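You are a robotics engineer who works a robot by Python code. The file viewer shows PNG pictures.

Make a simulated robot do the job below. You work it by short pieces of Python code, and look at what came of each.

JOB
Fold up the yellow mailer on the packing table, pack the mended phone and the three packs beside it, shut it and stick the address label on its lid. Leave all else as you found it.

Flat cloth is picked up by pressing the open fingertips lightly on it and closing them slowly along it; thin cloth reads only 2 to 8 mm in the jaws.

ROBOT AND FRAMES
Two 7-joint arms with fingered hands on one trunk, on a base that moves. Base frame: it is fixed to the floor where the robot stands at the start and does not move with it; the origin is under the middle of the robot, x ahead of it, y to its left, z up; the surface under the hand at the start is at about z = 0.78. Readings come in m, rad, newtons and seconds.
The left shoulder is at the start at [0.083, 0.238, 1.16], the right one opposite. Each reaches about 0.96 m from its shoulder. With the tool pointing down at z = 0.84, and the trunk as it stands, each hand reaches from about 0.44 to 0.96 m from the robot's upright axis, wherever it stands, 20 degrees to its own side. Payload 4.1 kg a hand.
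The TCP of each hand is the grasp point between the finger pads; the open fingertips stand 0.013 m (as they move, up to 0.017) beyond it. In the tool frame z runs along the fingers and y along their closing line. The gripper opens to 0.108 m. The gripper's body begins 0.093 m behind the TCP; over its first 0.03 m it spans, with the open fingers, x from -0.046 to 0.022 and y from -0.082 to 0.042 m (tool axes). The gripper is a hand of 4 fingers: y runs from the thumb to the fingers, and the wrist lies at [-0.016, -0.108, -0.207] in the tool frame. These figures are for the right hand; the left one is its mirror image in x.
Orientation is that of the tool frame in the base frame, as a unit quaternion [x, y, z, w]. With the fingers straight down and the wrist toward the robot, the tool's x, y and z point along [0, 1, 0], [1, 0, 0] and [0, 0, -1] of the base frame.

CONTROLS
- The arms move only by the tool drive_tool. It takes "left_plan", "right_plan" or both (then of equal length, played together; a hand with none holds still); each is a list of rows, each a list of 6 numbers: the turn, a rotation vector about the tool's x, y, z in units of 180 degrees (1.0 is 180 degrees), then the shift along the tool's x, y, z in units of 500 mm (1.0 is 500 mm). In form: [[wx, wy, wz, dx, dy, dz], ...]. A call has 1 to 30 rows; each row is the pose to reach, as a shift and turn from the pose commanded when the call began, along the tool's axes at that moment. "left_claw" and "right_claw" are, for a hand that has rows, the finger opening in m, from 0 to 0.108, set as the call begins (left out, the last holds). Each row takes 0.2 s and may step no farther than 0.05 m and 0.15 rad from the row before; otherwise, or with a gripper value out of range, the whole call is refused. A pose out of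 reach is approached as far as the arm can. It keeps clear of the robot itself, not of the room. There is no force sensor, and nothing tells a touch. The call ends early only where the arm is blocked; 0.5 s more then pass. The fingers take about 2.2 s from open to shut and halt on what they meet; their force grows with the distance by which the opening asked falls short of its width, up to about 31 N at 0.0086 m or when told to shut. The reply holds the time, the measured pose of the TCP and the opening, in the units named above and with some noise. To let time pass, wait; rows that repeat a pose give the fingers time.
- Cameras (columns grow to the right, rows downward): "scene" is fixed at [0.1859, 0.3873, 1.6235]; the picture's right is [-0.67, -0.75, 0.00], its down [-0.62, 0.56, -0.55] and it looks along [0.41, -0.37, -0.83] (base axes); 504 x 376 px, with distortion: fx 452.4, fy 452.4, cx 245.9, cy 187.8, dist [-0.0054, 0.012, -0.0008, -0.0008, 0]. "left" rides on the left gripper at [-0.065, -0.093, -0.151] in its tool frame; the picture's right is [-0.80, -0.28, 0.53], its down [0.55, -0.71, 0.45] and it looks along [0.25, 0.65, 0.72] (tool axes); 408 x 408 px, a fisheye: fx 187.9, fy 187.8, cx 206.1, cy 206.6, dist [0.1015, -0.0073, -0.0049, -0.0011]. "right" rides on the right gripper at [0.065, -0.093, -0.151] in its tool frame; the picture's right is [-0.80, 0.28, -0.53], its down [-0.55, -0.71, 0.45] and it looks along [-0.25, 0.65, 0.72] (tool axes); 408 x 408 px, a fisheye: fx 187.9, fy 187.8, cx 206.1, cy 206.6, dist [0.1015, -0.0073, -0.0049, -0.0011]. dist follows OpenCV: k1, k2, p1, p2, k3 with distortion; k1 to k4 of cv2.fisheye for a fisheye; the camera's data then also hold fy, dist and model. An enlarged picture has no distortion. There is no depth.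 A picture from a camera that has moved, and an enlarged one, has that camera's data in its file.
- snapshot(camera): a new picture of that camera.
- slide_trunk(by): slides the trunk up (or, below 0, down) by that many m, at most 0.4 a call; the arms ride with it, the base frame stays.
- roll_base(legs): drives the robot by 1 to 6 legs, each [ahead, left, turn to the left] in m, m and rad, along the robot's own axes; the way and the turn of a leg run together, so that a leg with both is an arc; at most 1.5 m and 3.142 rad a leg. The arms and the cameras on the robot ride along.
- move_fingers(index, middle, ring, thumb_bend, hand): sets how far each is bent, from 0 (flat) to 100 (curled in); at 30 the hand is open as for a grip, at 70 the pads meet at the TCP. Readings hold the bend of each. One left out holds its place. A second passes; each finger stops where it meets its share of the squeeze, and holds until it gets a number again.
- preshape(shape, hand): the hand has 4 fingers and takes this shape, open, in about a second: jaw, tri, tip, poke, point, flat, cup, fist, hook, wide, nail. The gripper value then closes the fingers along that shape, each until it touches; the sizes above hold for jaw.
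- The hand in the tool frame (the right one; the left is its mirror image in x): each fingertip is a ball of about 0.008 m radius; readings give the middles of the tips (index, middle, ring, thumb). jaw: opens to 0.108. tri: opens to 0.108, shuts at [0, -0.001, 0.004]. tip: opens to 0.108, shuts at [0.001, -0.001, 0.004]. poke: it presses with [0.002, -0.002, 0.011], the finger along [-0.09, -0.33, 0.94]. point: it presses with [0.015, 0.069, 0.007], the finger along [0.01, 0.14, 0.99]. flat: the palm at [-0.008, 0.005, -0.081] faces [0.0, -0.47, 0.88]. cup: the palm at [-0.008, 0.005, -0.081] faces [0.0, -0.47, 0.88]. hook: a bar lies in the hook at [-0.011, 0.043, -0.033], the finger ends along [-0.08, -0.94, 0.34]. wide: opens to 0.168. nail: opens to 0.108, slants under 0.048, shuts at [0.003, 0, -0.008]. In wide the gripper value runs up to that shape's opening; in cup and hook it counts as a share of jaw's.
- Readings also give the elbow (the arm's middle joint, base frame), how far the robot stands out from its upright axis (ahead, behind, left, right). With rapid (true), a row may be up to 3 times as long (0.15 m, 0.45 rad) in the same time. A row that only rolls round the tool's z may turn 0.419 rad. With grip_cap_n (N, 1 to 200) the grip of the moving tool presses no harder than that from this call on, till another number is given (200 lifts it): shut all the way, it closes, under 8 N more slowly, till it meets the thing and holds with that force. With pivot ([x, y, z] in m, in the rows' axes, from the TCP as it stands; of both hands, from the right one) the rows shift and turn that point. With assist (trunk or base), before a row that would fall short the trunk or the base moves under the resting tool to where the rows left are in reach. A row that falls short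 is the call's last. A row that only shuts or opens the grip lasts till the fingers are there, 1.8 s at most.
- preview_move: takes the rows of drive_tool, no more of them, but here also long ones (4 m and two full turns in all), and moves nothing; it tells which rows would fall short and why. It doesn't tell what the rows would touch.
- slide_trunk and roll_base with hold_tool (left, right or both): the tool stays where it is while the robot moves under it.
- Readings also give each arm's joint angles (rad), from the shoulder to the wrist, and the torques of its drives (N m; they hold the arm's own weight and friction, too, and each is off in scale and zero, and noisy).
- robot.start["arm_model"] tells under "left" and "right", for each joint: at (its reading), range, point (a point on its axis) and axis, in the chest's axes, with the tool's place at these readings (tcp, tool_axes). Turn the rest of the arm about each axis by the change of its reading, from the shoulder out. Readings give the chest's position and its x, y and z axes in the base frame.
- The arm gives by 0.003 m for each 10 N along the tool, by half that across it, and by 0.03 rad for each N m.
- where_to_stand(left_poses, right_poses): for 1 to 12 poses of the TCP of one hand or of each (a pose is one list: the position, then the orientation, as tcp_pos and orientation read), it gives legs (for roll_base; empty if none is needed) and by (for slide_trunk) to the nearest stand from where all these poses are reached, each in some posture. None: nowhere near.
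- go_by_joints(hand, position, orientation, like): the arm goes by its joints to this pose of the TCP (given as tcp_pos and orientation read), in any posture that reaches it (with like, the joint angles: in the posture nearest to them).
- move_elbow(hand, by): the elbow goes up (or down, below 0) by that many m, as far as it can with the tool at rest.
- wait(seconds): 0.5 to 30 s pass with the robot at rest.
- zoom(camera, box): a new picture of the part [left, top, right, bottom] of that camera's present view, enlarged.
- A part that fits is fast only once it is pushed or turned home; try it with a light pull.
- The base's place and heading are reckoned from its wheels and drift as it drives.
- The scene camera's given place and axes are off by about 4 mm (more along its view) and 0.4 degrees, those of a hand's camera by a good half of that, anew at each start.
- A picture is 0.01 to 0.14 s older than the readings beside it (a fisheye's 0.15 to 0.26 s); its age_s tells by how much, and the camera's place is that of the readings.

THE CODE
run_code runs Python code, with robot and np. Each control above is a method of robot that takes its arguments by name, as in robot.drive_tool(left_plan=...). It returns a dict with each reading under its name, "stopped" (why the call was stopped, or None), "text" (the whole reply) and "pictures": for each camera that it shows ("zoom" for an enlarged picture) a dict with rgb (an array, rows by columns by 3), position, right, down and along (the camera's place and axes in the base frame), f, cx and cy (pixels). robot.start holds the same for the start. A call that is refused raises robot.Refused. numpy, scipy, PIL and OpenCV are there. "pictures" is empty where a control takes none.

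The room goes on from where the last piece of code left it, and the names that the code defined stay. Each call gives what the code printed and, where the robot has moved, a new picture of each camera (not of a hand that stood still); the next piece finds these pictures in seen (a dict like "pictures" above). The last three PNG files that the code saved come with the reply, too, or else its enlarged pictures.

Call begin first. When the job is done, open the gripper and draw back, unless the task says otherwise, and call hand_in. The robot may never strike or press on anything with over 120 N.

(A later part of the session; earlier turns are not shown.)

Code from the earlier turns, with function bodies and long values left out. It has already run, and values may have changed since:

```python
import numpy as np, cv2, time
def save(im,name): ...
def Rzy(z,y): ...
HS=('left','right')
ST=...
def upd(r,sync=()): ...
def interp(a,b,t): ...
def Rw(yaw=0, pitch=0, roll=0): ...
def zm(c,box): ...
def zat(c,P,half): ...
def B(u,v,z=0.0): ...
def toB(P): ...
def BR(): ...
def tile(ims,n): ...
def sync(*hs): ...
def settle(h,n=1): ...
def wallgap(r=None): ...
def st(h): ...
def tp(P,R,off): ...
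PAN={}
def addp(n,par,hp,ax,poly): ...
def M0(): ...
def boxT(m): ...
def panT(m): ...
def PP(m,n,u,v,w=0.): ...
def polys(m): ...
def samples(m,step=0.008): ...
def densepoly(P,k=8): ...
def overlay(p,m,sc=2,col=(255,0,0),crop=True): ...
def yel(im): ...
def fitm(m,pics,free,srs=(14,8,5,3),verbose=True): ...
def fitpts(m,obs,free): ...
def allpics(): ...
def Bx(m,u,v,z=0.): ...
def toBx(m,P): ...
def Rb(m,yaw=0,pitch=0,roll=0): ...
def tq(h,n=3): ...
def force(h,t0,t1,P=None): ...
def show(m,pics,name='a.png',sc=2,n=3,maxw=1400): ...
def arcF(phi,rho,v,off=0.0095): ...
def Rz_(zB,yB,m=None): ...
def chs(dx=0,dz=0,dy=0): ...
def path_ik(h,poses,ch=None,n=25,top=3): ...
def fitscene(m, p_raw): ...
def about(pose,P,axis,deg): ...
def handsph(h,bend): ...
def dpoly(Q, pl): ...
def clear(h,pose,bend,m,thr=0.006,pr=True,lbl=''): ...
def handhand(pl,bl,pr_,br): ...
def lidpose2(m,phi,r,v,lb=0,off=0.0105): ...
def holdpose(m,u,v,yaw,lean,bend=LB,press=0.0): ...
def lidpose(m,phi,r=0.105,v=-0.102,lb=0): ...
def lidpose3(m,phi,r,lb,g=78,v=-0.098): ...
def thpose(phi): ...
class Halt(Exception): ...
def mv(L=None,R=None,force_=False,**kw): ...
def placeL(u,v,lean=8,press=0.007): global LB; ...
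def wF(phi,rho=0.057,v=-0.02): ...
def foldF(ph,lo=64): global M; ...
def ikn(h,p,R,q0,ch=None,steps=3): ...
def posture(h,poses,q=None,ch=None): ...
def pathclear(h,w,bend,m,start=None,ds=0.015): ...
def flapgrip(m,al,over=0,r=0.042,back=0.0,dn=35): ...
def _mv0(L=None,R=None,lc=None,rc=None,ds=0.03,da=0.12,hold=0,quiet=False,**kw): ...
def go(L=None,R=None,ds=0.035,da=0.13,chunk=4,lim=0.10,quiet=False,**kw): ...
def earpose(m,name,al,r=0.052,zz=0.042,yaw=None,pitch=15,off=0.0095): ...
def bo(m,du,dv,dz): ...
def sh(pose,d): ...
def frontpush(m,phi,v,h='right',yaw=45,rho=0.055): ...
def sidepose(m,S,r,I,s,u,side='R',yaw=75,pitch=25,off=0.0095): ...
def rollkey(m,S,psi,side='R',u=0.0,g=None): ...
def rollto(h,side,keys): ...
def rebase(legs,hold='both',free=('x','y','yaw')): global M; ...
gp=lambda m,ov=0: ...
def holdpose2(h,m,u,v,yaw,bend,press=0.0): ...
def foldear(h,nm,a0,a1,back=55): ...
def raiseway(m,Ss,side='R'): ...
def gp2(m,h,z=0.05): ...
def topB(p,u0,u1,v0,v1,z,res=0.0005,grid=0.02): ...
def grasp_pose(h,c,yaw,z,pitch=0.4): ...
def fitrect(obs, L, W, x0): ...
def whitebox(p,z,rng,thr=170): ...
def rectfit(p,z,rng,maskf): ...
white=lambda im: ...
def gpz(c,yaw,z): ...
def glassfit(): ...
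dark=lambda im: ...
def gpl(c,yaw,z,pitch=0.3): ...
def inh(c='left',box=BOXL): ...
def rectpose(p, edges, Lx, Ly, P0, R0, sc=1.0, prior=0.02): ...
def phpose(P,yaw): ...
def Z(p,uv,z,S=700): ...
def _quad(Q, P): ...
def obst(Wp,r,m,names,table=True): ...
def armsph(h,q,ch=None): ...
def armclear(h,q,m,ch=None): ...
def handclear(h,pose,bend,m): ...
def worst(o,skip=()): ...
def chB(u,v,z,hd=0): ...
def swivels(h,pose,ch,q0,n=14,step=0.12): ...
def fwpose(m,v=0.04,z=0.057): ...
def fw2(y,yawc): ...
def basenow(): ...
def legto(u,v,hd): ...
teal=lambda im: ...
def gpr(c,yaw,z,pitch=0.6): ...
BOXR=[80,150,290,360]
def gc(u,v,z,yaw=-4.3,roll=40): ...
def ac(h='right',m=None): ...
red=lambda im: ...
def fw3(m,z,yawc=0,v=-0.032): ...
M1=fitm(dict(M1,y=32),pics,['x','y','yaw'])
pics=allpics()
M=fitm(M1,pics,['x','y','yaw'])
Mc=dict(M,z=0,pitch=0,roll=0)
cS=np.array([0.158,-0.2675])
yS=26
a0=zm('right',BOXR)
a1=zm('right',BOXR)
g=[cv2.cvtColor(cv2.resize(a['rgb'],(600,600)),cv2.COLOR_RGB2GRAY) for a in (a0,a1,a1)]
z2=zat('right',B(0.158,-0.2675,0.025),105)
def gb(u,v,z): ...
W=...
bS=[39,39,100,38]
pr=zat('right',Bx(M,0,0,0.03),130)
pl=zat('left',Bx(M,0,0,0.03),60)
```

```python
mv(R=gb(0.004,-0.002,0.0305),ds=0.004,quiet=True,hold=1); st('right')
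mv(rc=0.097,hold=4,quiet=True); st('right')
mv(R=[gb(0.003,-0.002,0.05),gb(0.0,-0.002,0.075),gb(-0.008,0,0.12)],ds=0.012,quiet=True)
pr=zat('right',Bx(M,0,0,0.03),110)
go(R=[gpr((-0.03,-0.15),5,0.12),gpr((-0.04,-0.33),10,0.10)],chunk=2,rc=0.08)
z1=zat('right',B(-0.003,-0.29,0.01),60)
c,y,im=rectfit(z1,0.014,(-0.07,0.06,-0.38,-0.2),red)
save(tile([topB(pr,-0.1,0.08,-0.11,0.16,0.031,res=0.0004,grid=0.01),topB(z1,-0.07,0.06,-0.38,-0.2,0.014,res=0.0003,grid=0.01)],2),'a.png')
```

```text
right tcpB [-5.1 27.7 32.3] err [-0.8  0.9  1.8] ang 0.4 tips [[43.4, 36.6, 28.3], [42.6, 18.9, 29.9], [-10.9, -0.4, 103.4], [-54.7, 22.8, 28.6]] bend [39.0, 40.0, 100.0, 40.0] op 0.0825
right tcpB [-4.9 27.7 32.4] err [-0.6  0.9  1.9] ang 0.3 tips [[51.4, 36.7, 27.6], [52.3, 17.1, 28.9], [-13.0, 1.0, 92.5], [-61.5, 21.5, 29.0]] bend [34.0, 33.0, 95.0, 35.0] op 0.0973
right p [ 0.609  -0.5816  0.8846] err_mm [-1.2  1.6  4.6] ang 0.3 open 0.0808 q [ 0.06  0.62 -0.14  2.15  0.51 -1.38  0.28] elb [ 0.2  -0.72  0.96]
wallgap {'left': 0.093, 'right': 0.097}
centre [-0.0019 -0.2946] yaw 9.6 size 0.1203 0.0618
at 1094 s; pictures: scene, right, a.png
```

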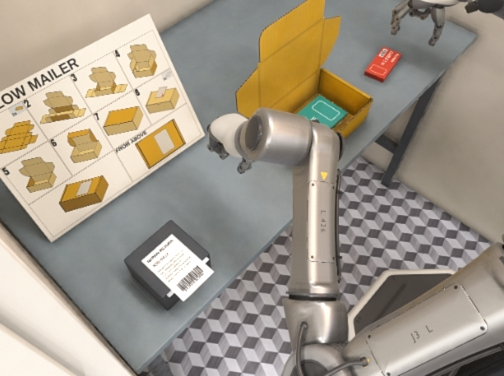

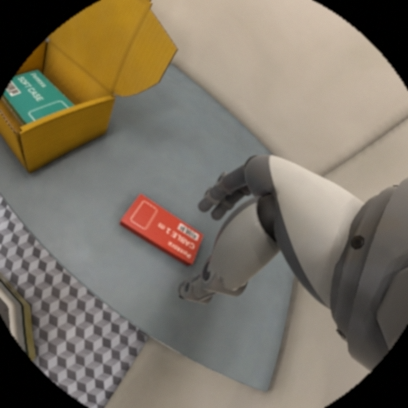

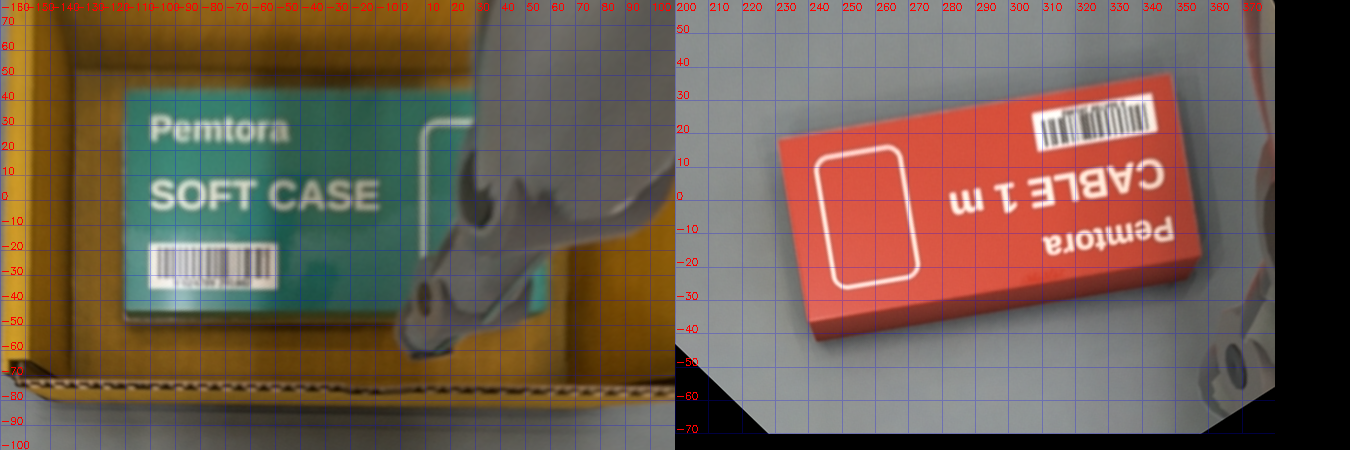

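```python
cC=np.array([0.0008,-0.2944]); yC=9.6
upd(robot.move_elbow(hand='right',by=-0.02))
mv(R=[gpr(cC,yC,0.06),gpr(cC,yC,0.03)],quiet=True); settle('right')
mv(R=[gpr(cC,yC,0.0126)],ds=0.006,quiet=True,hold=1); st('right')
mv(rc=0.0,grip_cap_n=14,hold=2,quiet=True); st('right')
if not 0.048<ST.last['right_opening']<0.062: raise Halt('grip')
mv(R=[gpr(cC,yC,0.035)],ds=0.008,quiet=True); st('right')
W=[gpr((-0.01,-0.21),0,0.115),gb(0.0,0,0.115),gb(0.012,0,0.08),gb(0.014,0,0.055)]
print(pathclear('right',W,[50,51,100,52],Mc)); clear('right',gb(0.014,0,0.0445),[44,44,95,44],Mc,thr=0.012)
go(R=W[:2],ds=0.025,chunk=4,quiet=True,lim=0.08); settle('right'); st('right')
mv(R=W[2:],ds=0.012); st('right')
pr=zat('right',Bx(M,0,0,0.04),130); pl=zat('left',Bx(M,0,0,0.04),60)
save(tile([cv2.resize(pr['rgb'],(600,600)),cv2.resize(pl['rgb'],(600,600))],2),'a.png')
```

```text
right tcpB [   1.2 -291.1   12.5] err [ 0.9  0.4 -0.1] ang 0.2 tips [[45.4, -274.9, 8.2], [50.2, -292.9, 8.8], [-1.6, -319.8, 71.6], [-44.7, -303.9, 9.5]] bend [40.0, 40.0, 95.0, 40.0] op 0.081
right tcpB [   1.1 -291.    12.8] err [0.8 0.5 0.2] ang 0.2 tips [[36.4, -275.4, 8.7], [36.0, -295.0, 8.8], [-1.8, -319.7, 71.9], [-37.3, -301.3, 8.8]] bend [49.0, 51.0, 95.0, 47.0] op 0.0592
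right tcpB [   2.4 -291.8   32.9] err [ 2.1 -0.3 -2.1] ang 0.2 tips [[30.4, -278.3, 29.5], [33.9, -295.0, 29.5], [-0.8, -320.9, 96.6], [-31.8, -300.9, 29.3]] bend [53.0, 53.0, 98.0, 51.0] op 0.0493
(5, 'lid:mP')
 {'K:iP': 6, 'K:iM': 3, 'K:iT': 3, 'K:mP': 2, 'K:mM': 2, 'K:mT': 3, 'lid:iP': 5, 'lid:iM': 5, 'lid:mP': 1, 'lid:mM': 1}
right tcpB [ -7.9  27.8 115.4] err [ 0.5 -1.1  0.4] ang 0.2 tips [[22.0, 36.4, 111.4], [22.0, 18.4, 110.4], [-13.9, -0.3, 186.4], [-43.2, 25.1, 111.9]] bend [53.0, 53.0, 100.0, 51.0] op 0.0479
right p [ 0.6256 -0.2262  0.8361] err_mm [-0.2 -1.3  1.1] ang 0.2 open 0.0479 q [ 0.51  0.22 -0.95  1.75 -0.04 -1.53  1.12] elb [ 0.35 -0.53  0.96]
right tcpB [ 5.4 27.3 56.1] err [-0.3 -1.3  1.1] ang 0.2 tips [[35.2, 36.0, 52.1], [35.2, 18.0, 51.1], [-0.7, -0.7, 127.1], [-30.0, 24.6, 52.6]] bend [53.0, 53.0, 100.0, 53.0] op 0.0479
at 1109 s; pictures: scene, right, a.png
```

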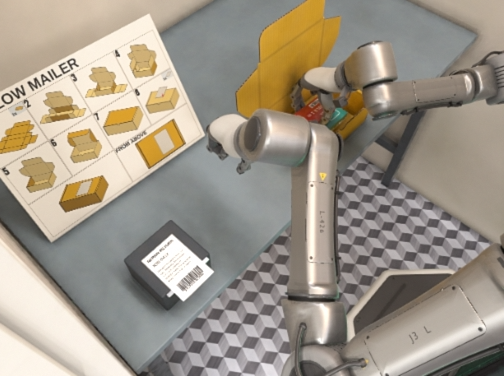

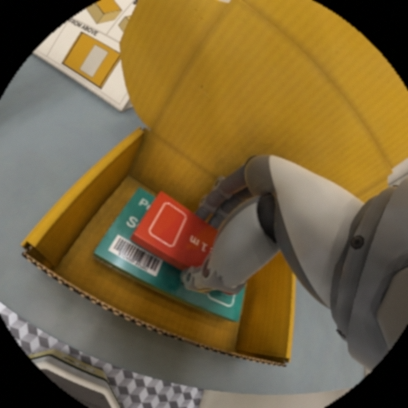

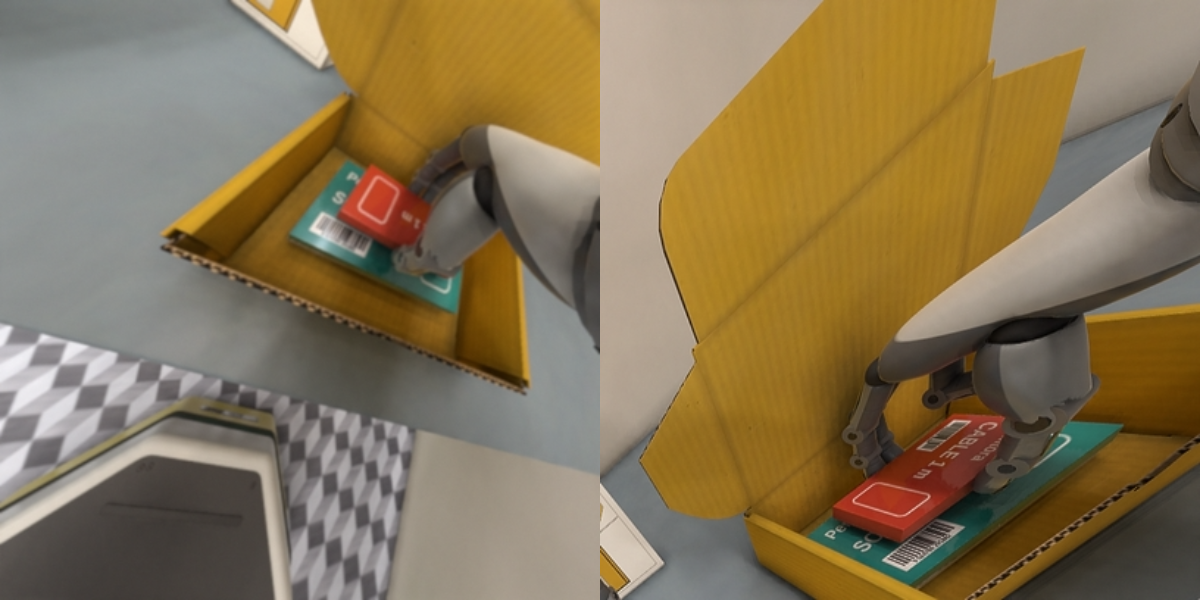

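```python
mv(R=gb(0.011,0,0.0435),ds=0.004,quiet=True,hold=1); st('right')
mv(rc=0.068,hold=4,quiet=True); st('right')
mv(R=[gb(0.010,0,0.062),gb(0.002,0,0.085),gb(-0.02,-0.01,0.13)],ds=0.012,quiet=True)
go(R=[(B(-0.03,-0.2,0.14),Rw(20,5))],chunk=2)
pr=zat('right',Bx(M,0,0,0.04),75); pl=zat('left',B(0.24,0.42,0.12),85)
save(tile([cv2.resize(pr['rgb'],(700,700)),cv2.resize(pl['rgb'],(700,700))],2),'a.png')
print({k:(np.round(v['poly'][:,:2]*1000,1).tolist()) for k,v in PAN.items() if k in ('lid','tuck','dL','dR','K','F')})
print({k:{a:b for a,b in v.items() if a!='poly'} for k,v in PAN.items() if k in ('lid','tuck','dL','dR','K','F')})
```

```text
[ 0.    ,  1.    ,  0.    ],
       [ 0.9993, -0.037 ,  0.    ],
       [ 0.9993, -0.037 ,  0.    ],
       [ 0.9993, -0.037 ,  0.    ],
       [ 0.9993, -0.037 ,  0.    ],
       [ 0.9993, -0.037 ,  0.    ],
       [ 0.9993, -0.037 ,  0.    ],
       [ 0.9993, -0.037 ,  0.    ],
       [ 0.9104, -0.4138,  0.    ],
       [ 0.9104, -0.4138,  0.    ],
       [ 0.3846, -0.9231,  0.    ],
       [ 0.3846, -0.9231,  0.    ],
       [ 0.    , -1.    ,  0.    ],
       [ 0.    , -1.    ,  0.    ],
       [ 0.    , -1.    ,  0.    ],
       [ 0.    , -1.    ,  0.    ],
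       [ 0.    , -1.    ,  0.    ],
       [ 0.    , -1.    ,  0.    ],
       [ 0.    , -1.    ,  0.    ],
       [ 0.    , -1.    ,  0.    ],
       [ 0.    , -1.    ,  0.    ],
       [ 0.    , -1.    ,  0.    ],
       [ 0.    , -1.    ,  0.    ],
       [ 0.    , -1.    ,  0.    ],
       [ 0.    , -1.    ,  0.    ],
       [ 0.    , -1.    ,  0.    ],
       [ 0.    , -1.    ,  0.    ],
       [ 0.    , -1.    ,  0.    ],
       [ 0.    , -1.    ,  0.    ],
       [ 0.    , -1.    ,  0.    ],
       [ 0.    , -1.    ,  0.    ],
       [ 0.    , -1.    ,  0.    ],
       [ 0.    , -1.    ,  0.    ],
       [-0.3846, -0.9231,  0.    ],
       [-0.3846, -0.9231,  0.    ],
       [-0.9104, -0.4138,  0.    ],
       [-0.9104, -0.4138,  0.    ],
       [-0.9993, -0.037 ,  0.    ],
       [-0.9993, -0.037 ,  0.    ],
       [-0.9993, -0.037 ,  0.    ],
       [-0.9993, -0.037 ,  0.    ],
       [-0.9993, -0.037 ,  0.    ],
       [-0.9993, -0.037 ,  0.    ],
       [-0.9993, -0.037 ,  0.    ]])}, 'dL': {'par': 'lid', 'hp': array([0.   , 0.107, 0.   ]), 'ax': array([1., 0., 0.]), 'smp': array([[0.153 , 0.111 , 0.    ],
       [0.155 , 0.119 , 0.    ],
       [0.1582, 0.1263, 0.    ],
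       [0.1625, 0.133 , 0.    ],
       [0.1668, 0.1397, 0.    ],
       [0.1723, 0.1458, 0.    ],
       [0.179 , 0.1515, 0.    ],
       [0.1857, 0.1572, 0.    ],
       [0.193 , 0.1622, 0.    ],
       [0.201 , 0.1665, 0.    ],
       [0.209 , 0.1708, 0.    ],
       [0.2167, 0.173 , 0.    ],
       [0.2241, 0.173 , 0.    ],
       [0.2316, 0.173 , 0.    ],
       [0.239 , 0.173 , 0.    ],
       [0.2464, 0.173 , 0.    ],
       [0.2539, 0.173 , 0.    ],
       [0.2613, 0.173 , 0.    ],
       [0.2663, 0.1693, 0.    ],
       [0.2688, 0.162 , 0.    ],
       [0.2714, 0.1547, 0.    ],
       [0.2739, 0.1473, 0.    ],
       [0.2765, 0.14  , 0.    ],
       [0.2791, 0.1327, 0.    ],
       [0.2816, 0.1253, 0.    ],
       [0.2842, 0.118 , 0.    ],
       [0.2867, 0.1107, 0.    ],
       [0.284 , 0.107 , 0.    ],
       [0.276 , 0.107 , 0.    ],
       [0.268 , 0.107 , 0.    ],
       [0.26  , 0.107 , 0.    ],
       [0.252 , 0.107 , 0.    ],
       [0.244 , 0.107 , 0.    ],
       [0.236 , 0.107 , 0.    ],
       [0.228 , 0.107 , 0.    ],
       [0.22  , 0.107 , 0.    ],
       [0.212 , 0.107 , 0.    ],
       [0.204 , 0.107 , 0.    ],
       [0.196 , 0.107 , 0.    ],
       [0.188 , 0.107 , 0.    ],
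       [0.18  , 0.107 , 0.    ],
       [0.172 , 0.107 , 0.    ],
       [0.164 , 0.107 , 0.    ],
       [0.156 , 0.107 , 0.    ]]), 'dir': array([[ 0.2425,  0.9701,  0.    ],
       [ 0.2425,  0.9701,  0.    ],
       [ 0.545 ,  0.8384,  0.    ],
       [ 0.545 ,  0.8384,  0.    ],
       [ 0.545 ,  0.8384,  0.    ],
       [ 0.7619,  0.6476,  0.    ],
       [ 0.7619,  0.6476,  0.    ],
       [ 0.7619,  0.6476,  0.    ],
       [ 0.8793,  0.4763,  0.    ],
       [ 0.8793,  0.4763,  0.    ],
       [ 0.8793,  0.4763,  0.    ],
       [ 1.    ,  0.    ,  0.    ],
       [ 1.    ,  0.    ,  0.    ],
       [ 1.    ,  0.    ,  0.    ],
       [ 1.    ,  0.    ,  0.    ],
       [ 1.    ,  0.    ,  0.    ],
       [ 1.    ,  0.    ,  0.    ],
       [ 1.    ,  0.    ,  0.    ],
       [ 0.3291, -0.9443,  0.    ],
       [ 0.3291, -0.9443,  0.    ],
       [ 0.3291, -0.9443,  0.    ],
       [ 0.3291, -0.9443,  0.    ],
       [ 0.3291, -0.9443,  0.    ],
       [ 0.3291, -0.9443,  0.    ],
       [ 0.3291, -0.9443,  0.    ],
       [ 0.3291, -0.9443,  0.    ],
       [ 0.3291, -0.9443,  0.    ],
       [-1.    ,  0.    ,  0.    ],
       [-1.    ,  0.    ,  0.    ],
       [-1.    ,  0.    ,  0.    ],
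       [-1.    ,  0.    ,  0.    ],
       [-1.    ,  0.    ,  0.    ],
       [-1.    ,  0.    ,  0.    ],
       [-1.    ,  0.    ,  0.    ],
       [-1.    ,  0.    ,  0.    ],
       [-1.    ,  0.    ,  0.    ],
       [-1.    ,  0.    ,  0.    ],
       [-1.    ,  0.    ,  0.    ],
       [-1.    ,  0.    ,  0.    ],
       [-1.    ,  0.    ,  0.    ],
       [-1.    ,  0.    ,  0.    ],
       [-1.    ,  0.    ,  0.    ],
       [-1.    ,  0.    ,  0.    ],
       [-1.    ,  0.    ,  0.    ]])}, 'dR': {'par': 'lid', 'hp': array([ 0.   , -0.107,  0.   ]), 'ax': array([-1.,  0.,  0.]), 'smp': array([[ 0.153 , -0.111 ,  0.    ],
       [ 0.155 , -0.119 ,  0.    ],
       [ 0.1582, -0.1263,  0.    ],
       [ 0.1625, -0.133 ,  0.    ],
       [ 0.1668, -0.1397,  0.    ],
       [ 0.1723, -0.1458,  0.    ],
       [ 0.179 , -0.1515,  0.    ],
       [ 0.1857, -0.1572,  0.    ],
       [ 0.193 , -0.1622,  0.    ],
       [ 0.201 , -0.1665,  0.    ],
       [ 0.209 , -0.1708,  0.    ],
       [ 0.2167, -0.173 ,  0.    ],
       [ 0.2241, -0.173 ,  0.    ],
       [ 0.2316, -0.173 ,  0.    ],
       [ 0.239 , -0.173 ,  0.    ],
       [ 0.2464, -0.173 ,  0.    ],
       [ 0.2539, -0.173 ,  0.    ],
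       [ 0.2613, -0.173 ,  0.    ],
       [ 0.2663, -0.1693,  0.    ],
       [ 0.2688, -0.162 ,  0.    ],
       [ 0.2714, -0.1547,  0.    ],
       [ 0.2739, -0.1473,  0.    ],
       [ 0.2765, -0.14  ,  0.    ],
       [ 0.2791, -0.1327,  0.    ],
       [ 0.2816, -0.1253,  0.    ],
       [ 0.2842, -0.118 ,  0.    ],
       [ 0.2867, -0.1107,  0.    ],
       [ 0.284 , -0.107 ,  0.    ],
       [ 0.276 , -0.107 ,  0.    ],
       [ 0.268 , -0.107 ,  0.    ],
       [ 0.26  , -0.107 ,  0.    ],
       [ 0.252 , -0.107 ,  0.    ],
       [ 0.244 , -0.107 ,  0.    ],
       [ 0.236 , -0.107 ,  0.    ],
       [ 0.228 , -0.107 ,  0.    ],
       [ 0.22  , -0.107 ,  0.    ],
       [ 0.212 , -0.107 ,  0.    ],
       [ 0.204 , -0.107 ,  0.    ],
       [ 0.196 , -0.107 ,  0.    ],
       [ 0.188 , -0.107 ,  0.    ],
       [ 0.18  , -0.107 ,  0.    ],
       [ 0.172 , -0.107 ,  0.    ],
       [ 0.164 , -0.107 ,  0.    ],
       [ 0.156 , -0.107 ,  0.    ]]), 'dir': array([[ 0.2425, -0.9701,  0.    ],
       [ 0.2425, -0.9701,  0.    ],
       [ 0.545 , -0.8384,  0.    ],
       [ 0.545 , -0.8384,  0.    ],
       [ 0.545 , -0.8384,  0.    ],
       [ 0.7619, -0.6476,  0.    ],
       [ 0.7619, -0.6476,  0.    ],
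       [ 0.7619, -0.6476,  0.    ],
       [ 0.8793, -0.4763,  0.    ],
       [ 0.8793, -0.4763,  0.    ],
       [ 0.8793, -0.4763,  0.    ],
       [ 1.    ,  0.    ,  0.    ],
       [ 1.    ,  0.    ,  0.    ],
       [ 1.    ,  0.    ,  0.    ],
       [ 1.    ,  0.    ,  0.    ],
       [ 1.    ,  0.    ,  0.    ],
       [ 1.    ,  0.    ,  0.    ],
       [ 1.    ,  0.    ,  0.    ],
       [ 0.3291,  0.9443,  0.    ],
       [ 0.3291,  0.9443,  0.    ],
       [ 0.3291,  0.9443,  0.    ],
       [ 0.3291,  0.9443,  0.    ],
       [ 0.3291,  0.9443,  0.    ],
       [ 0.3291,  0.9443,  0.    ],
       [ 0.3291,  0.9443,  0.    ],
       [ 0.3291,  0.9443,  0.    ],
       [ 0.3291,  0.9443,  0.    ],
       [-1.    ,  0.    ,  0.    ],
       [-1.    ,  0.    ,  0.    ],
       [-1.    ,  0.    ,  0.    ],
       [-1.    ,  0.    ,  0.    ],
       [-1.    ,  0.    ,  0.    ],
       [-1.    ,  0.    ,  0.    ],
       [-1.    ,  0.    ,  0.    ],
       [-1.    ,  0.    ,  0.    ],
       [-1.    ,  0.    ,  0.    ],
       [-1.    ,  0.    ,  0.    ],
       [-1.    ,  0.    ,  0.    ],
       [-1.    ,  0.    ,  0.    ],
       [-1.    ,  0.    ,  0.    ],
       [-1.    ,  0.    ,  0.    ],
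       [-1.    ,  0.    ,  0.    ],
       [-1.    ,  0.    ,  0.    ],
       [-1.    ,  0.    ,  0.    ]])}}
at 1119 s; pictures: scene, right, a.png
```

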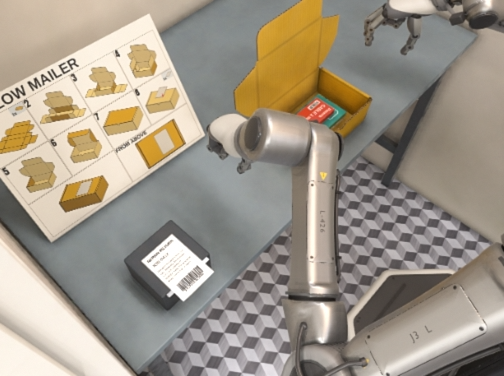

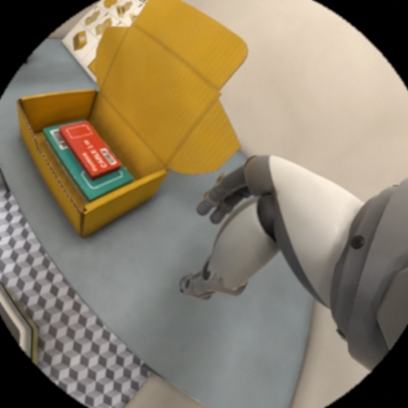

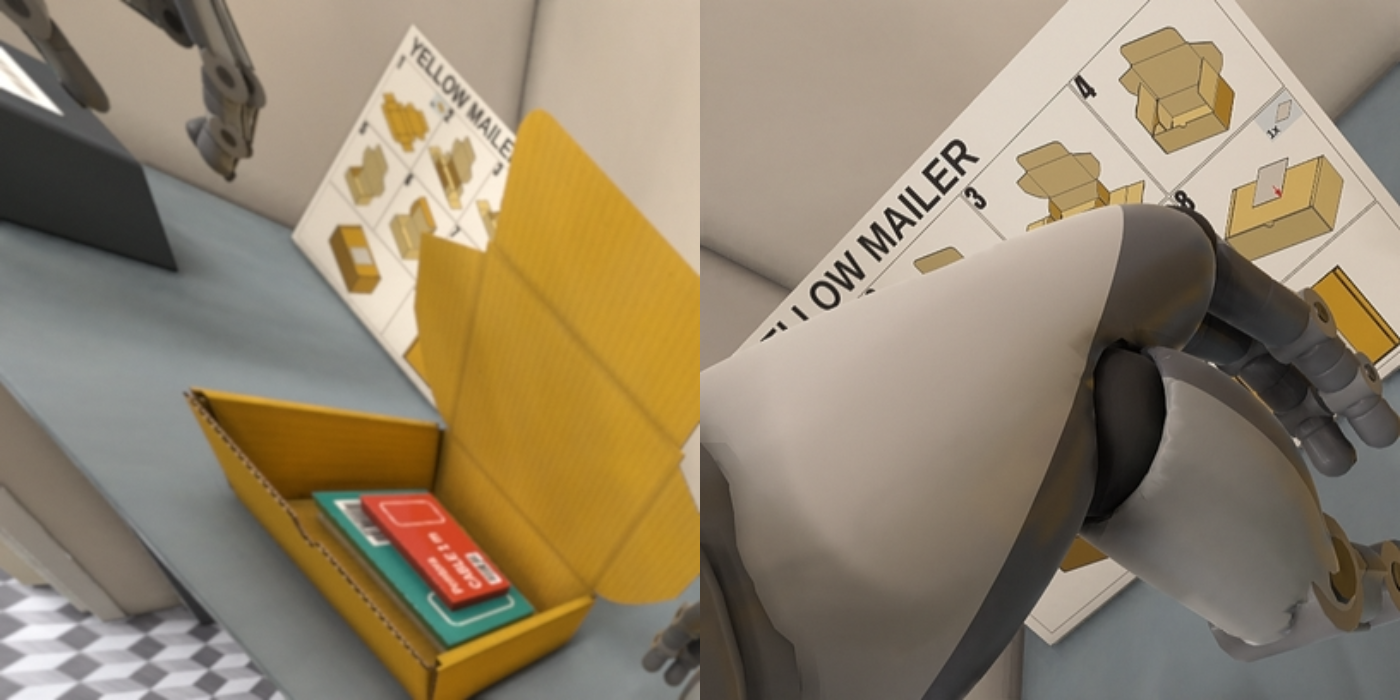

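```python
upd(robot.move_elbow(hand='left',by=-0.04))
go(L=(B(-0.04,0.30,0.17),Rw(-10,15)),R=(B(-0.04,-0.25,0.17),Rw(10,15)),chunk=2,lc=0.03,rc=0.03)
pics=allpics()
M=fitm(M,pics,['x','y','yaw','K','lid','dL','dR','tuck','F']); Mc=dict(M,z=0,pitch=0,roll=0)
show(M,pics)
for nm,pt in (('hingeL',('lid',.150,.107)),('hingeR',('lid',.150,-.107)),('ridgeL',('lid',.294,.107)),('ridgeR',('lid',.294,-.107)),('dLtip',('dL',.265,.173)),('dRtip',('dR',.265,-.173)),('tucktop',('tuck',.364,0))): print(nm,toB(PP(M,*pt)).round(4))
```

```text
left p [0.5594 0.0418 0.9531] err_mm [2.3 0.2 3.1] ang 0.0 open 0.0285 q [ 0.06  0.57 -0.28  2.35  0.24 -1.32  0.48] elb [0.13 0.17 0.95]
right p [ 0.6046 -0.5086  0.9475] err_mm [ 0.5 -2.2 -2.5] ang 0.2 open 0.0399 q [ 0.04  0.52 -0.22  2.34  0.27 -1.31  0.39] elb [ 0.19 -0.69  0.94]
wallgap {'left': 0.137, 'right': 0.129}
{'x': -1.2, 'y': 25.3, 'yaw': -0.5, 'K': 77.3, 'lid': 10.6, 'dL': 2.4, 'dR': 5.3, 'tuck': -3.2, 'F': 85.9} n 667 med 0.48
hingeL [0.0886 0.1315 0.0763]
hingeR [ 0.0868 -0.0825  0.0761]
ridgeL [0.0918 0.1313 0.2202]
ridgeR [ 0.09   -0.0826  0.2201]
dLtip [0.089  0.1973 0.1913]
dRtip [ 0.0827 -0.1483  0.1912]
tucktop [0.0964 0.0243 0.29  ]
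at 1122 s; pictures: scene, right, left, a.png
```

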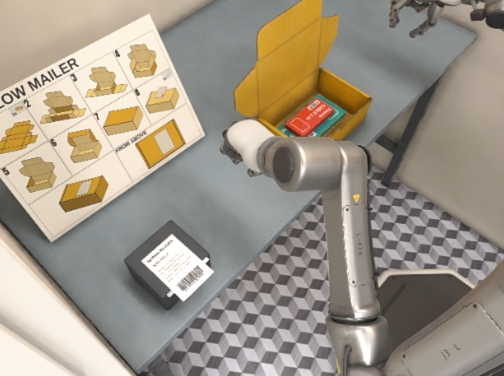

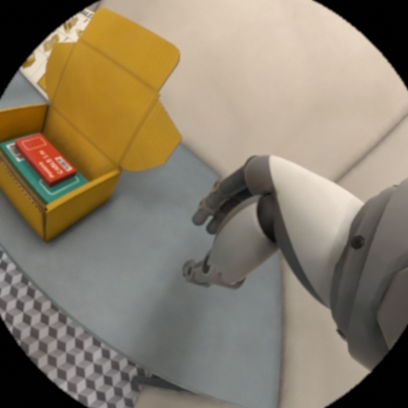

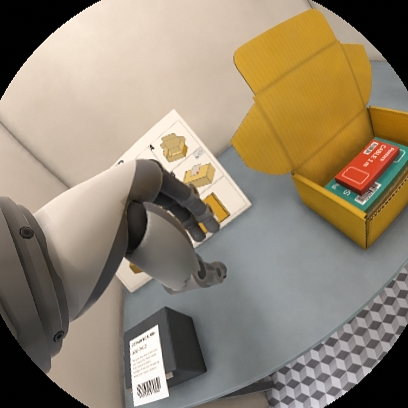

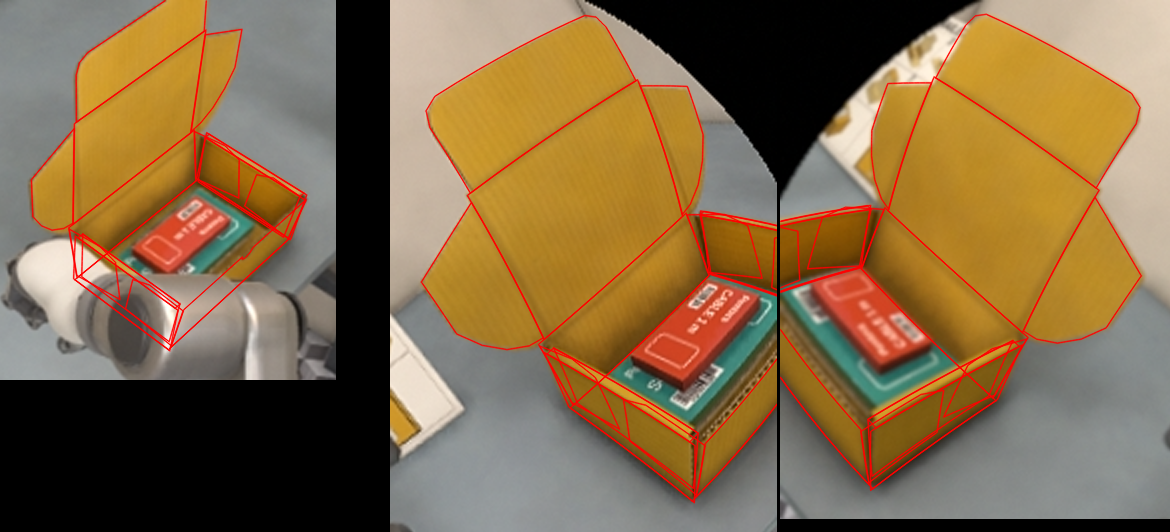

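```python
zs={}
for c in HS:
    for nm,P in (('hL',PP(M,'lid',.15,.107)),('hR',PP(M,'lid',.15,-.107))):
        zs[c,nm]=zat(c,P-np.array([0,0,0.01]),36)
save(tile([overlay(zs[k],M,1.6,crop=False) for k in (('left','hL'),('right','hR'))]+[cv2.resize(zs[k]['rgb'],None,fx=1.6,fy=1.6) for k in (('left','hL'),('right','hR'))],2),'a.png')
```

```text
at 1122 s; pictures: a.png
```

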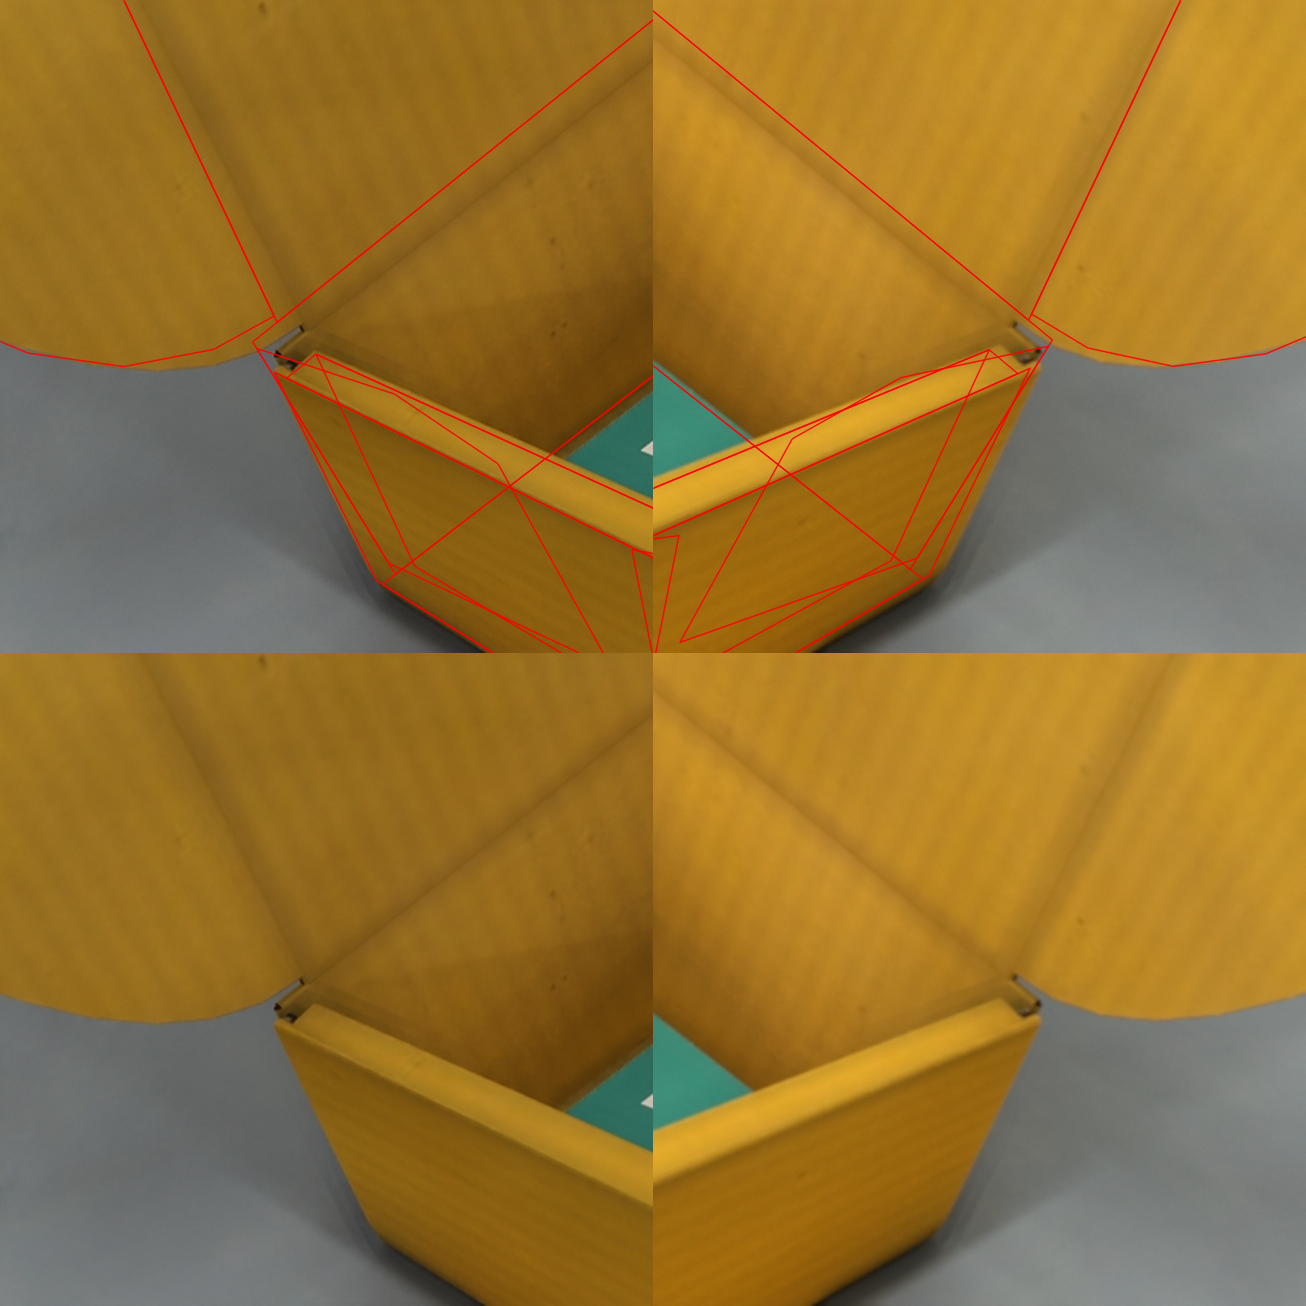

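```python
M=fitm(dict(M,K=83,lid=3),pics,['x','y','yaw','lid','dL','dR','tuck','F']); Mc=dict(M,z=0,pitch=0,roll=0)
for nm,pt in (('hingeL',('lid',.150,.107)),('ridgeL',('lid',.294,.107)),('ridgeR',('lid',.294,-.107)),('dLtip',('dL',.265,.173)),('dRtip',('dR',.265,-.173)),('tucktop',('tuck',.364,0))): print(nm,toB(PP(M,*pt)).round(4))
src='''
def flapframe(h,m,al):
    k='dL' if h=='left' else 'dR'; sg=1 if h=='left' else -1
    R,t=panT(dict(m,**{k:al}))[k]
    return R@np.array([0.15,sg*0.107,0])+t, R[:,0], sg*R[:,1], -R[:,2]   # origin, e_s, e_d, outer normal
def flappose(h,m,al,over=0,tilt=0,dn=55,s=0.095,d=0.042):
    O,es,ed,en=flapframe(h,m,al); P=O+es*s+ed*d
    _,es,ed,en=flapframe(h,m,al+over); z=-np.cos(np.radians(dn))*ed-np.sin(np.radians(dn))*es; t=np.radians(tilt)
    R=Rzy(z*np.cos(t)-en*np.sin(t),en)
    return tp(P,R,[0,0,0.004])
'''
open('h15.py','w').write(src); exec(src)
SCH=[(0,0,0),(8,12,0),(20,18,4),(35,12,10),(50,0,16),(65,-10,20),(80,-22,22),(96,-34,22)]
bP=[69,69,100,69]
for dz in (0,0.08):
  ch=chs(dz=dz)
  for h in HS:
    W=[flappose(h,M,*s) for s in SCH]
    print(dz,h,posture(h,[interp(ST.cmd[h],W[0],t) for t in (0.25,0.5,0.75)]+W,ch=ch))
for s in SCH:
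    a,b=flappose('left',M,*s),flappose('right',M,*s); mm=dict(M,dL=s[0],dR=s[0])
    wl=toB(a[0]+a[1]@np.array([.016,-.108,-.207])); wr=toB(b[0]+b[1]@np.array([-.016,-.108,-.207]))
    print(s,handhand(a,bP,b,bP),wl.round(3),wr.round(3),clear('right',b,bP,mm,thr=0.008,pr=False))
```

```text
{'x': -1.0, 'y': 25.3, 'yaw': -0.5, 'lid': 2.2, 'dL': -0.6, 'dR': 1.9, 'tuck': -1.5, 'F': 85.6} n 661 med 0.49
hingeL [0.0811 0.1316 0.0775]
ridgeL [0.091  0.1315 0.2211]
ridgeR [ 0.0893 -0.0825  0.221 ]
dLtip [0.0902 0.1975 0.1922]
dRtip [ 0.0846 -0.1484  0.1922]
tucktop [0.0968 0.0244 0.2908]
0 left {'err': 0.0, 'mg': 0.27, 'j': 4, 'q4max': 2.24, 'q4min': 1.82, 'wr': 0.52, 'gap': 0.21, 'qend': [0.51, 0.41, -0.62, 2.04, 0.25, -1.72, 2.04]}
0 right {'err': 0.0, 'mg': 0.28, 'j': 6, 'q4max': 2.23, 'q4min': 1.83, 'wr': 0.52, 'gap': 0.2, 'qend': [0.5, 0.41, -0.61, 2.05, 0.25, -1.72, 2.03]}
0.08 left {'err': 0.0002, 'mg': 0.42, 'j': 4, 'q4max': 2.1, 'q4min': 1.71, 'wr': 0.52, 'gap': 0.22, 'qend': [0.3, 0.05, -0.38, 1.86, -0.07, -1.56, 1.63]}
0.08 right {'err': 0.0002, 'mg': 0.42, 'j': 4, 'q4max': 2.09, 'q4min': 1.7, 'wr': 0.52, 'gap': 0.22, 'qend': [0.29, 0.05, -0.36, 1.86, -0.07, -1.56, 1.62]}
(0, 0, 0) ('iT', 'iT', 267) [-0.007  0.308  0.343] [-0.012 -0.258  0.343] {'dR:iT': 0, 'dR:mT': 0, 'dR:tM': 4, 'dR:tT': -1}
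(8, 12, 0) ('cam', 'cam', 255) [-0.053  0.263  0.346] [-0.057 -0.212  0.346] {'dR:iT': 1, 'dR:mM': 6, 'dR:mT': -2, 'dR:tM': 7, 'dR:tT': -1}
(20, 18, 4) ('cam', 'cam', 206) [-0.072  0.224  0.353] [-0.075 -0.172  0.353] {'dR:iT': 2, 'dR:mM': 5, 'dR:mT': -3, 'dR:tM': 6, 'dR:tT': -1}
(35, 12, 10) ('cam', 'cam', 200) [-0.075  0.214  0.36 ] [-0.078 -0.162  0.36 ] {'dR:iT': 1, 'dR:mT': -2, 'dR:tM': 3, 'dR:tT': -1}
(50, 0, 16) ('cam', 'cam', 210) [-0.073  0.219  0.365] [-0.076 -0.168  0.365] {'dR:iT': 0, 'dR:mT': 0, 'dR:tM': -2, 'dR:tT': -2}
(65, -10, 20) ('cam', 'cam', 203) [-0.075  0.211  0.368] [-0.078 -0.16   0.367] {'dR:iT': -2, 'dR:mT': 0, 'dR:tM': -7, 'dR:tT': -7}
(80, -22, 22) ('cam', 'cam', 187) [-0.077  0.201  0.368] [-0.08  -0.149  0.368] {'dR:iT': -5, 'dR:mT': 1, 'dR:tM': -11, 'dR:tT': -11}
(96, -34, 22) ('cam', 'cam', 155) [-0.082  0.179  0.369] [-0.084 -0.128  0.368] {'dR:iM': 8, 'dR:iT': -8, 'dR:mT': 1, 'dR:tM': -9, 'dR:tT': -9}
at 1122 s; pictures: none, as the robot has not moved
```

```python
SCH=[(0,0,0),(8,12,0),(20,18,0),(35,14,0),(50,5,4),(65,-4,7),(80,-13,9),(96,-22,10)]
for dn in (55,68):
  for s in SCH[3:]:
    a,b=flappose('left',M,*s,dn=dn),flappose('right',M,*s,dn=dn); mm=dict(M,dL=s[0],dR=s[0])
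    wl=toB(a[0]+a[1]@np.array([.016,-.108,-.207])); wr=toB(b[0]+b[1]@np.array([-.016,-.108,-.207]))
    print(dn,s,handhand(a,bP,b,bP),wl.round(3),wr.round(3),clear('right',b,bP,mm,thr=0.008,pr=False))
  for dz in (0,0.05):
    W=[flappose('right',M,*s,dn=dn) for s in SCH]; print(posture('right',[interp(ST.cmd['right'],W[0],t) for t in (0.25,0.5,0.75)]+W,ch=chs(dz=dz)))
```

```text
55 (35, 14, 0) ('cam', 'cam', 139) [-0.096  0.174  0.349] [-0.099 -0.122  0.349] {'dR:iT': 1, 'dR:mM': 5, 'dR:mT': -2, 'dR:tM': 7, 'dR:tT': -1}
55 (50, 5, 4) ('cam', 'cam', 129) [-0.099  0.163  0.355] [-0.101 -0.111  0.355] {'dR:iT': 0, 'dR:mT': -1, 'dR:tM': 4, 'dR:tT': -1}
55 (65, -4, 7) ('cam', 'cam', 111) [-0.101  0.148  0.359] [-0.102 -0.096  0.359] {'dR:iT': -1, 'dR:mT': 0, 'dR:tM': 1, 'dR:tT': -1}
55 (80, -13, 9) ('cam', 'cam', 87) [-0.101  0.128  0.361] [-0.103 -0.076  0.361] {'dR:iT': -2, 'dR:mT': 1, 'dR:tM': -2, 'dR:tT': -2}
55 (96, -22, 10) ('fore', 'fore', 34) [-0.099  0.101  0.362] [-0.1   -0.049  0.362] {'dR:iT': -4, 'dR:mT': 2, 'dR:tM': -5, 'dR:tT': -5}
{'err': 0.0, 'mg': 0.2, 'j': 6, 'q4max': 2.23, 'q4min': 1.83, 'wr': 0.49, 'gap': 0.2, 'qend': [0.4, -0.11, -0.4, 1.85, -0.52, -1.81, 1.74]}
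{'err': 0.0001, 'mg': 0.28, 'j': 6, 'q4max': 2.15, 'q4min': 1.76, 'wr': 0.49, 'gap': 0.21, 'qend': [0.34, -0.02, -0.5, 1.8, -0.45, -1.73, 1.88]}
68 (35, 14, 0) ('cam', 'cam', 87) [-0.065  0.147  0.373] [-0.067 -0.096  0.373] {'dR:iT': 2, 'dR:mM': 6, 'dR:mT': -3, 'dR:tM': 6, 'dR:tT': -1}
68 (50, 5, 4) ('cam', 'cam', 82) [-0.063  0.139  0.379] [-0.065 -0.088  0.379] {'dR:iT': 1, 'dR:mT': -1, 'dR:tM': 4, 'dR:tT': -1}
68 (65, -4, 7) ('cam', 'cam', 71) [-0.062  0.127  0.383] [-0.063 -0.076  0.383] {'dR:iT': -1, 'dR:mT': 0, 'dR:tM': 1, 'dR:tT': -1}
68 (80, -13, 9) ('fore', 'fore', 55) [-0.06   0.111  0.386] [-0.061 -0.06   0.386] {'dR:iT': -2, 'dR:mT': 2, 'dR:tM': -1, 'dR:tT': -1}
68 (96, -22, 10) ('fore', 'fore', 10) [-0.055  0.089  0.387] [-0.056 -0.038  0.387] {'dR:iT': -4, 'dR:mT': 2, 'dR:tM': -4, 'dR:tT': -4}
{'err': 0.0, 'mg': 0.06, 'j': 6, 'q4max': 2.23, 'q4min': 1.71, 'wr': 0.53, 'gap': 0.2, 'qend': [0.52, -0.23, -0.25, 1.71, -0.59, -1.95, 1.54]}
{'err': 0.0, 'mg': 0.13, 'j': 6, 'q4max': 2.15, 'q4min': 1.67, 'wr': 0.53, 'gap': 0.21, 'qend': [0.45, -0.15, -0.34, 1.67, -0.5, -1.88, 1.67]}
at 1122 s; pictures: none, as the robot has not moved
```

```python
SCH=[(0,0,0),(8,12,0),(20,18,0),(35,14,2),(50,4,6),(65,-7,10),(80,-18,13),(94,-27,14)]
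r=upd(robot.slide_trunk(by=0.04,hold_tool='both')); sync('left','right')
G={h:flappose(h,M,0,dn=52) for h in HS}; A={h:sh(G[h],-G[h][1][:,2]*0.07) for h in HS}
for h in HS: print(pathclear(h,[A[h]],[56,56,95,56],Mc),posture(h,[interp(ST.cmd[h],A[h],t) for t in (0.25,0.5,0.75,1)]+[G[h]]))
go(L=A['left'],R=A['right'],chunk=3,lc=0.038,rc=0.038,grip_cap_n=28)
go(L=G['left'],R=G['right'],ds=0.015,chunk=3); mv(L=G['left'],R=G['right'],hold=1,quiet=True); st('left'); st('right')
pics=allpics(); show(M,pics)
```

```text
(29, 'dL:iT') {'err': 0.0, 'mg': 0.32, 'j': 4, 'q4max': 2.2, 'q4min': 1.77, 'wr': 0.54, 'gap': 0.2, 'qend': [0.41, 0.16, -0.02, 1.77, 0.6, -1.41, 0.53]}
(29, 'dR:iT') {'err': 0.0, 'mg': 0.33, 'j': 4, 'q4max': 2.18, 'q4min': 1.77, 'wr': 0.54, 'gap': 0.2, 'qend': [0.41, 0.15, -0.01, 1.77, 0.6, -1.42, 0.52]}
left p [ 0.6955 -0.0311  1.0108] err_mm [-0.4 -3.3  0.3] ang 0.3 open 0.0366 q [ 0.44  0.41 -0.11  1.87  0.8  -1.39  0.72] elb [0.28 0.12 1.01]
right p [ 0.7256 -0.4161  1.0092] err_mm [-0.4 -0.3 -1. ] ang 0.3 open 0.0359 q [ 0.44  0.36 -0.05  1.86  0.78 -1.44  0.68] elb [ 0.34 -0.61  1.01]
wallgap {'left': 0.201, 'right': 0.196}
left p [ 0.6926 -0.072   0.9549] err_mm [-2.8 -1.  -0.5] ang 0.4 open 0.0366 q [ 0.39  0.33 -0.19  1.82  0.69 -1.28  0.7 ] elb [0.27 0.09 0.99]
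right p [ 0.7181 -0.3714  0.956 ] err_mm [-0.8  1.6  0.8] ang 0.3 open 0.0359 q [ 0.39  0.28 -0.13  1.82  0.67 -1.33  0.66] elb [ 0.32 -0.58  0.99]
wallgap {'left': 0.231, 'right': 0.225}
left tcpB [ 85.4 175.2 174.9] err [-2.8 -0.7 -0.5] ang 0.2 tips [[112.7, 164.6, 175.3], [111.2, 179.7, 164.4], [81.5, 233.6, 205.8], [57.5, 175.0, 172.6]] bend [56.0, 56.0, 95.0, 56.0] op 0.0366
right tcpB [  85.3 -125.1  176. ] err [-0.5  1.8  0.8] ang 0.3 tips [[112.0, -116.0, 176.4], [110.7, -130.9, 164.9], [78.3, -184.0, 207.3], [57.5, -124.6, 173.9]] bend [56.0, 56.0, 95.0, 57.0] op 0.0359
at 1129 s; pictures: scene, right, left, a.png
```

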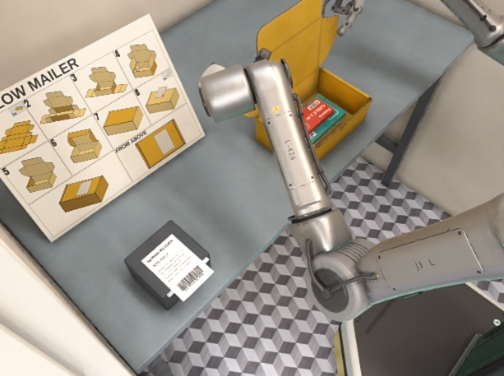

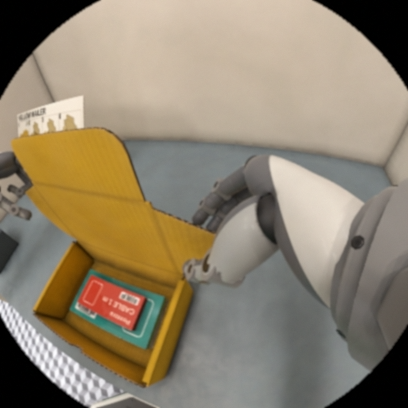

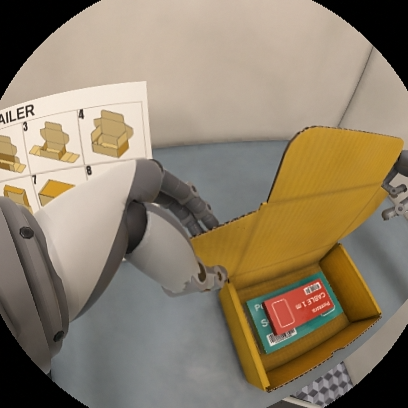

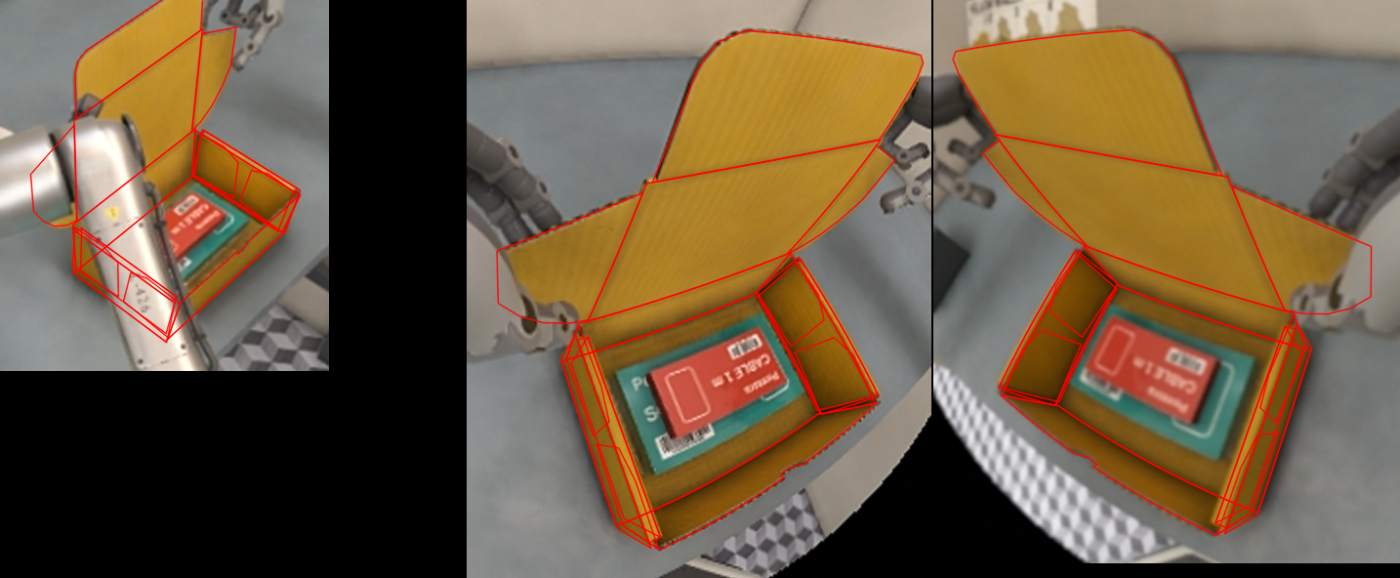

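```python
mv(lc=0.0,rc=0.0,grip_cap_n=28,hold=3,quiet=True); st('left'); st('right')
def sched(al):
    S=np.array(SCH,float); return (al,np.interp(al,S[:,0],S[:,1]),np.interp(al,S[:,0],S[:,2]))
def flapsto(als,**kw):
    mv(L=[flappose('left',M,*sched(a),dn=52) for a in als],R=[flappose('right',M,*sched(a),dn=52) for a in als],ds=0.01,da=0.07,quiet=True,hold=1,**kw)
    st('left'); st('right')
flapsto([4,8,14,20,28,35])
pics=allpics(); M1=fitm(dict(M,dL=30,dR=30),pics,['x','y','yaw','lid','dL','dR']); show(M1,pics)
```

```text
left tcpB [ 86.  173.9 176.1] err [-2.2 -2.1  0.7] ang 0.2 tips [[89.7, 161.8, 179.9], [90.2, 178.2, 166.8], [83.9, 238.5, 215.1], [77.4, 172.4, 175.5]] bend [70.0, 71.0, 100.0, 69.0] op 0.0
right tcpB [  85.3 -125.6  175.8] err [-0.5  1.3  0.6] ang 0.3 tips [[90.6, -115.6, 178.7], [89.9, -133.5, 165.1], [83.6, -190.8, 214.6], [78.2, -123.8, 174.7]] bend [70.0, 71.0, 100.0, 70.0] op 0.0
left tcpB [ 60.3 166.6 177.5] err [-2.  -1.3  0.3] ang 0.6 tips [[69.3, 163.6, 178.3], [60.4, 174.2, 166.9], [13.1, 207.4, 219.8], [55.6, 159.3, 176.8]] bend [71.0, 70.0, 100.0, 69.0] op 0.0
right tcpB [  60.7 -116.9  178.2] err [0.7 1.5 1.2] ang 0.2 tips [[69.5, -114.6, 178.6], [59.1, -126.7, 167.5], [13.1, -158.6, 220.1], [57.6, -110.2, 177.6]] bend [70.0, 70.0, 100.0, 70.0] op 0.0
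{'x': -5.5, 'y': 21.1, 'yaw': 0.6, 'lid': 0.0, 'dL': 32.4, 'dR': 40.6} n 416 med 0.69
at 1136 s; pictures: scene, right, left, a.png
```

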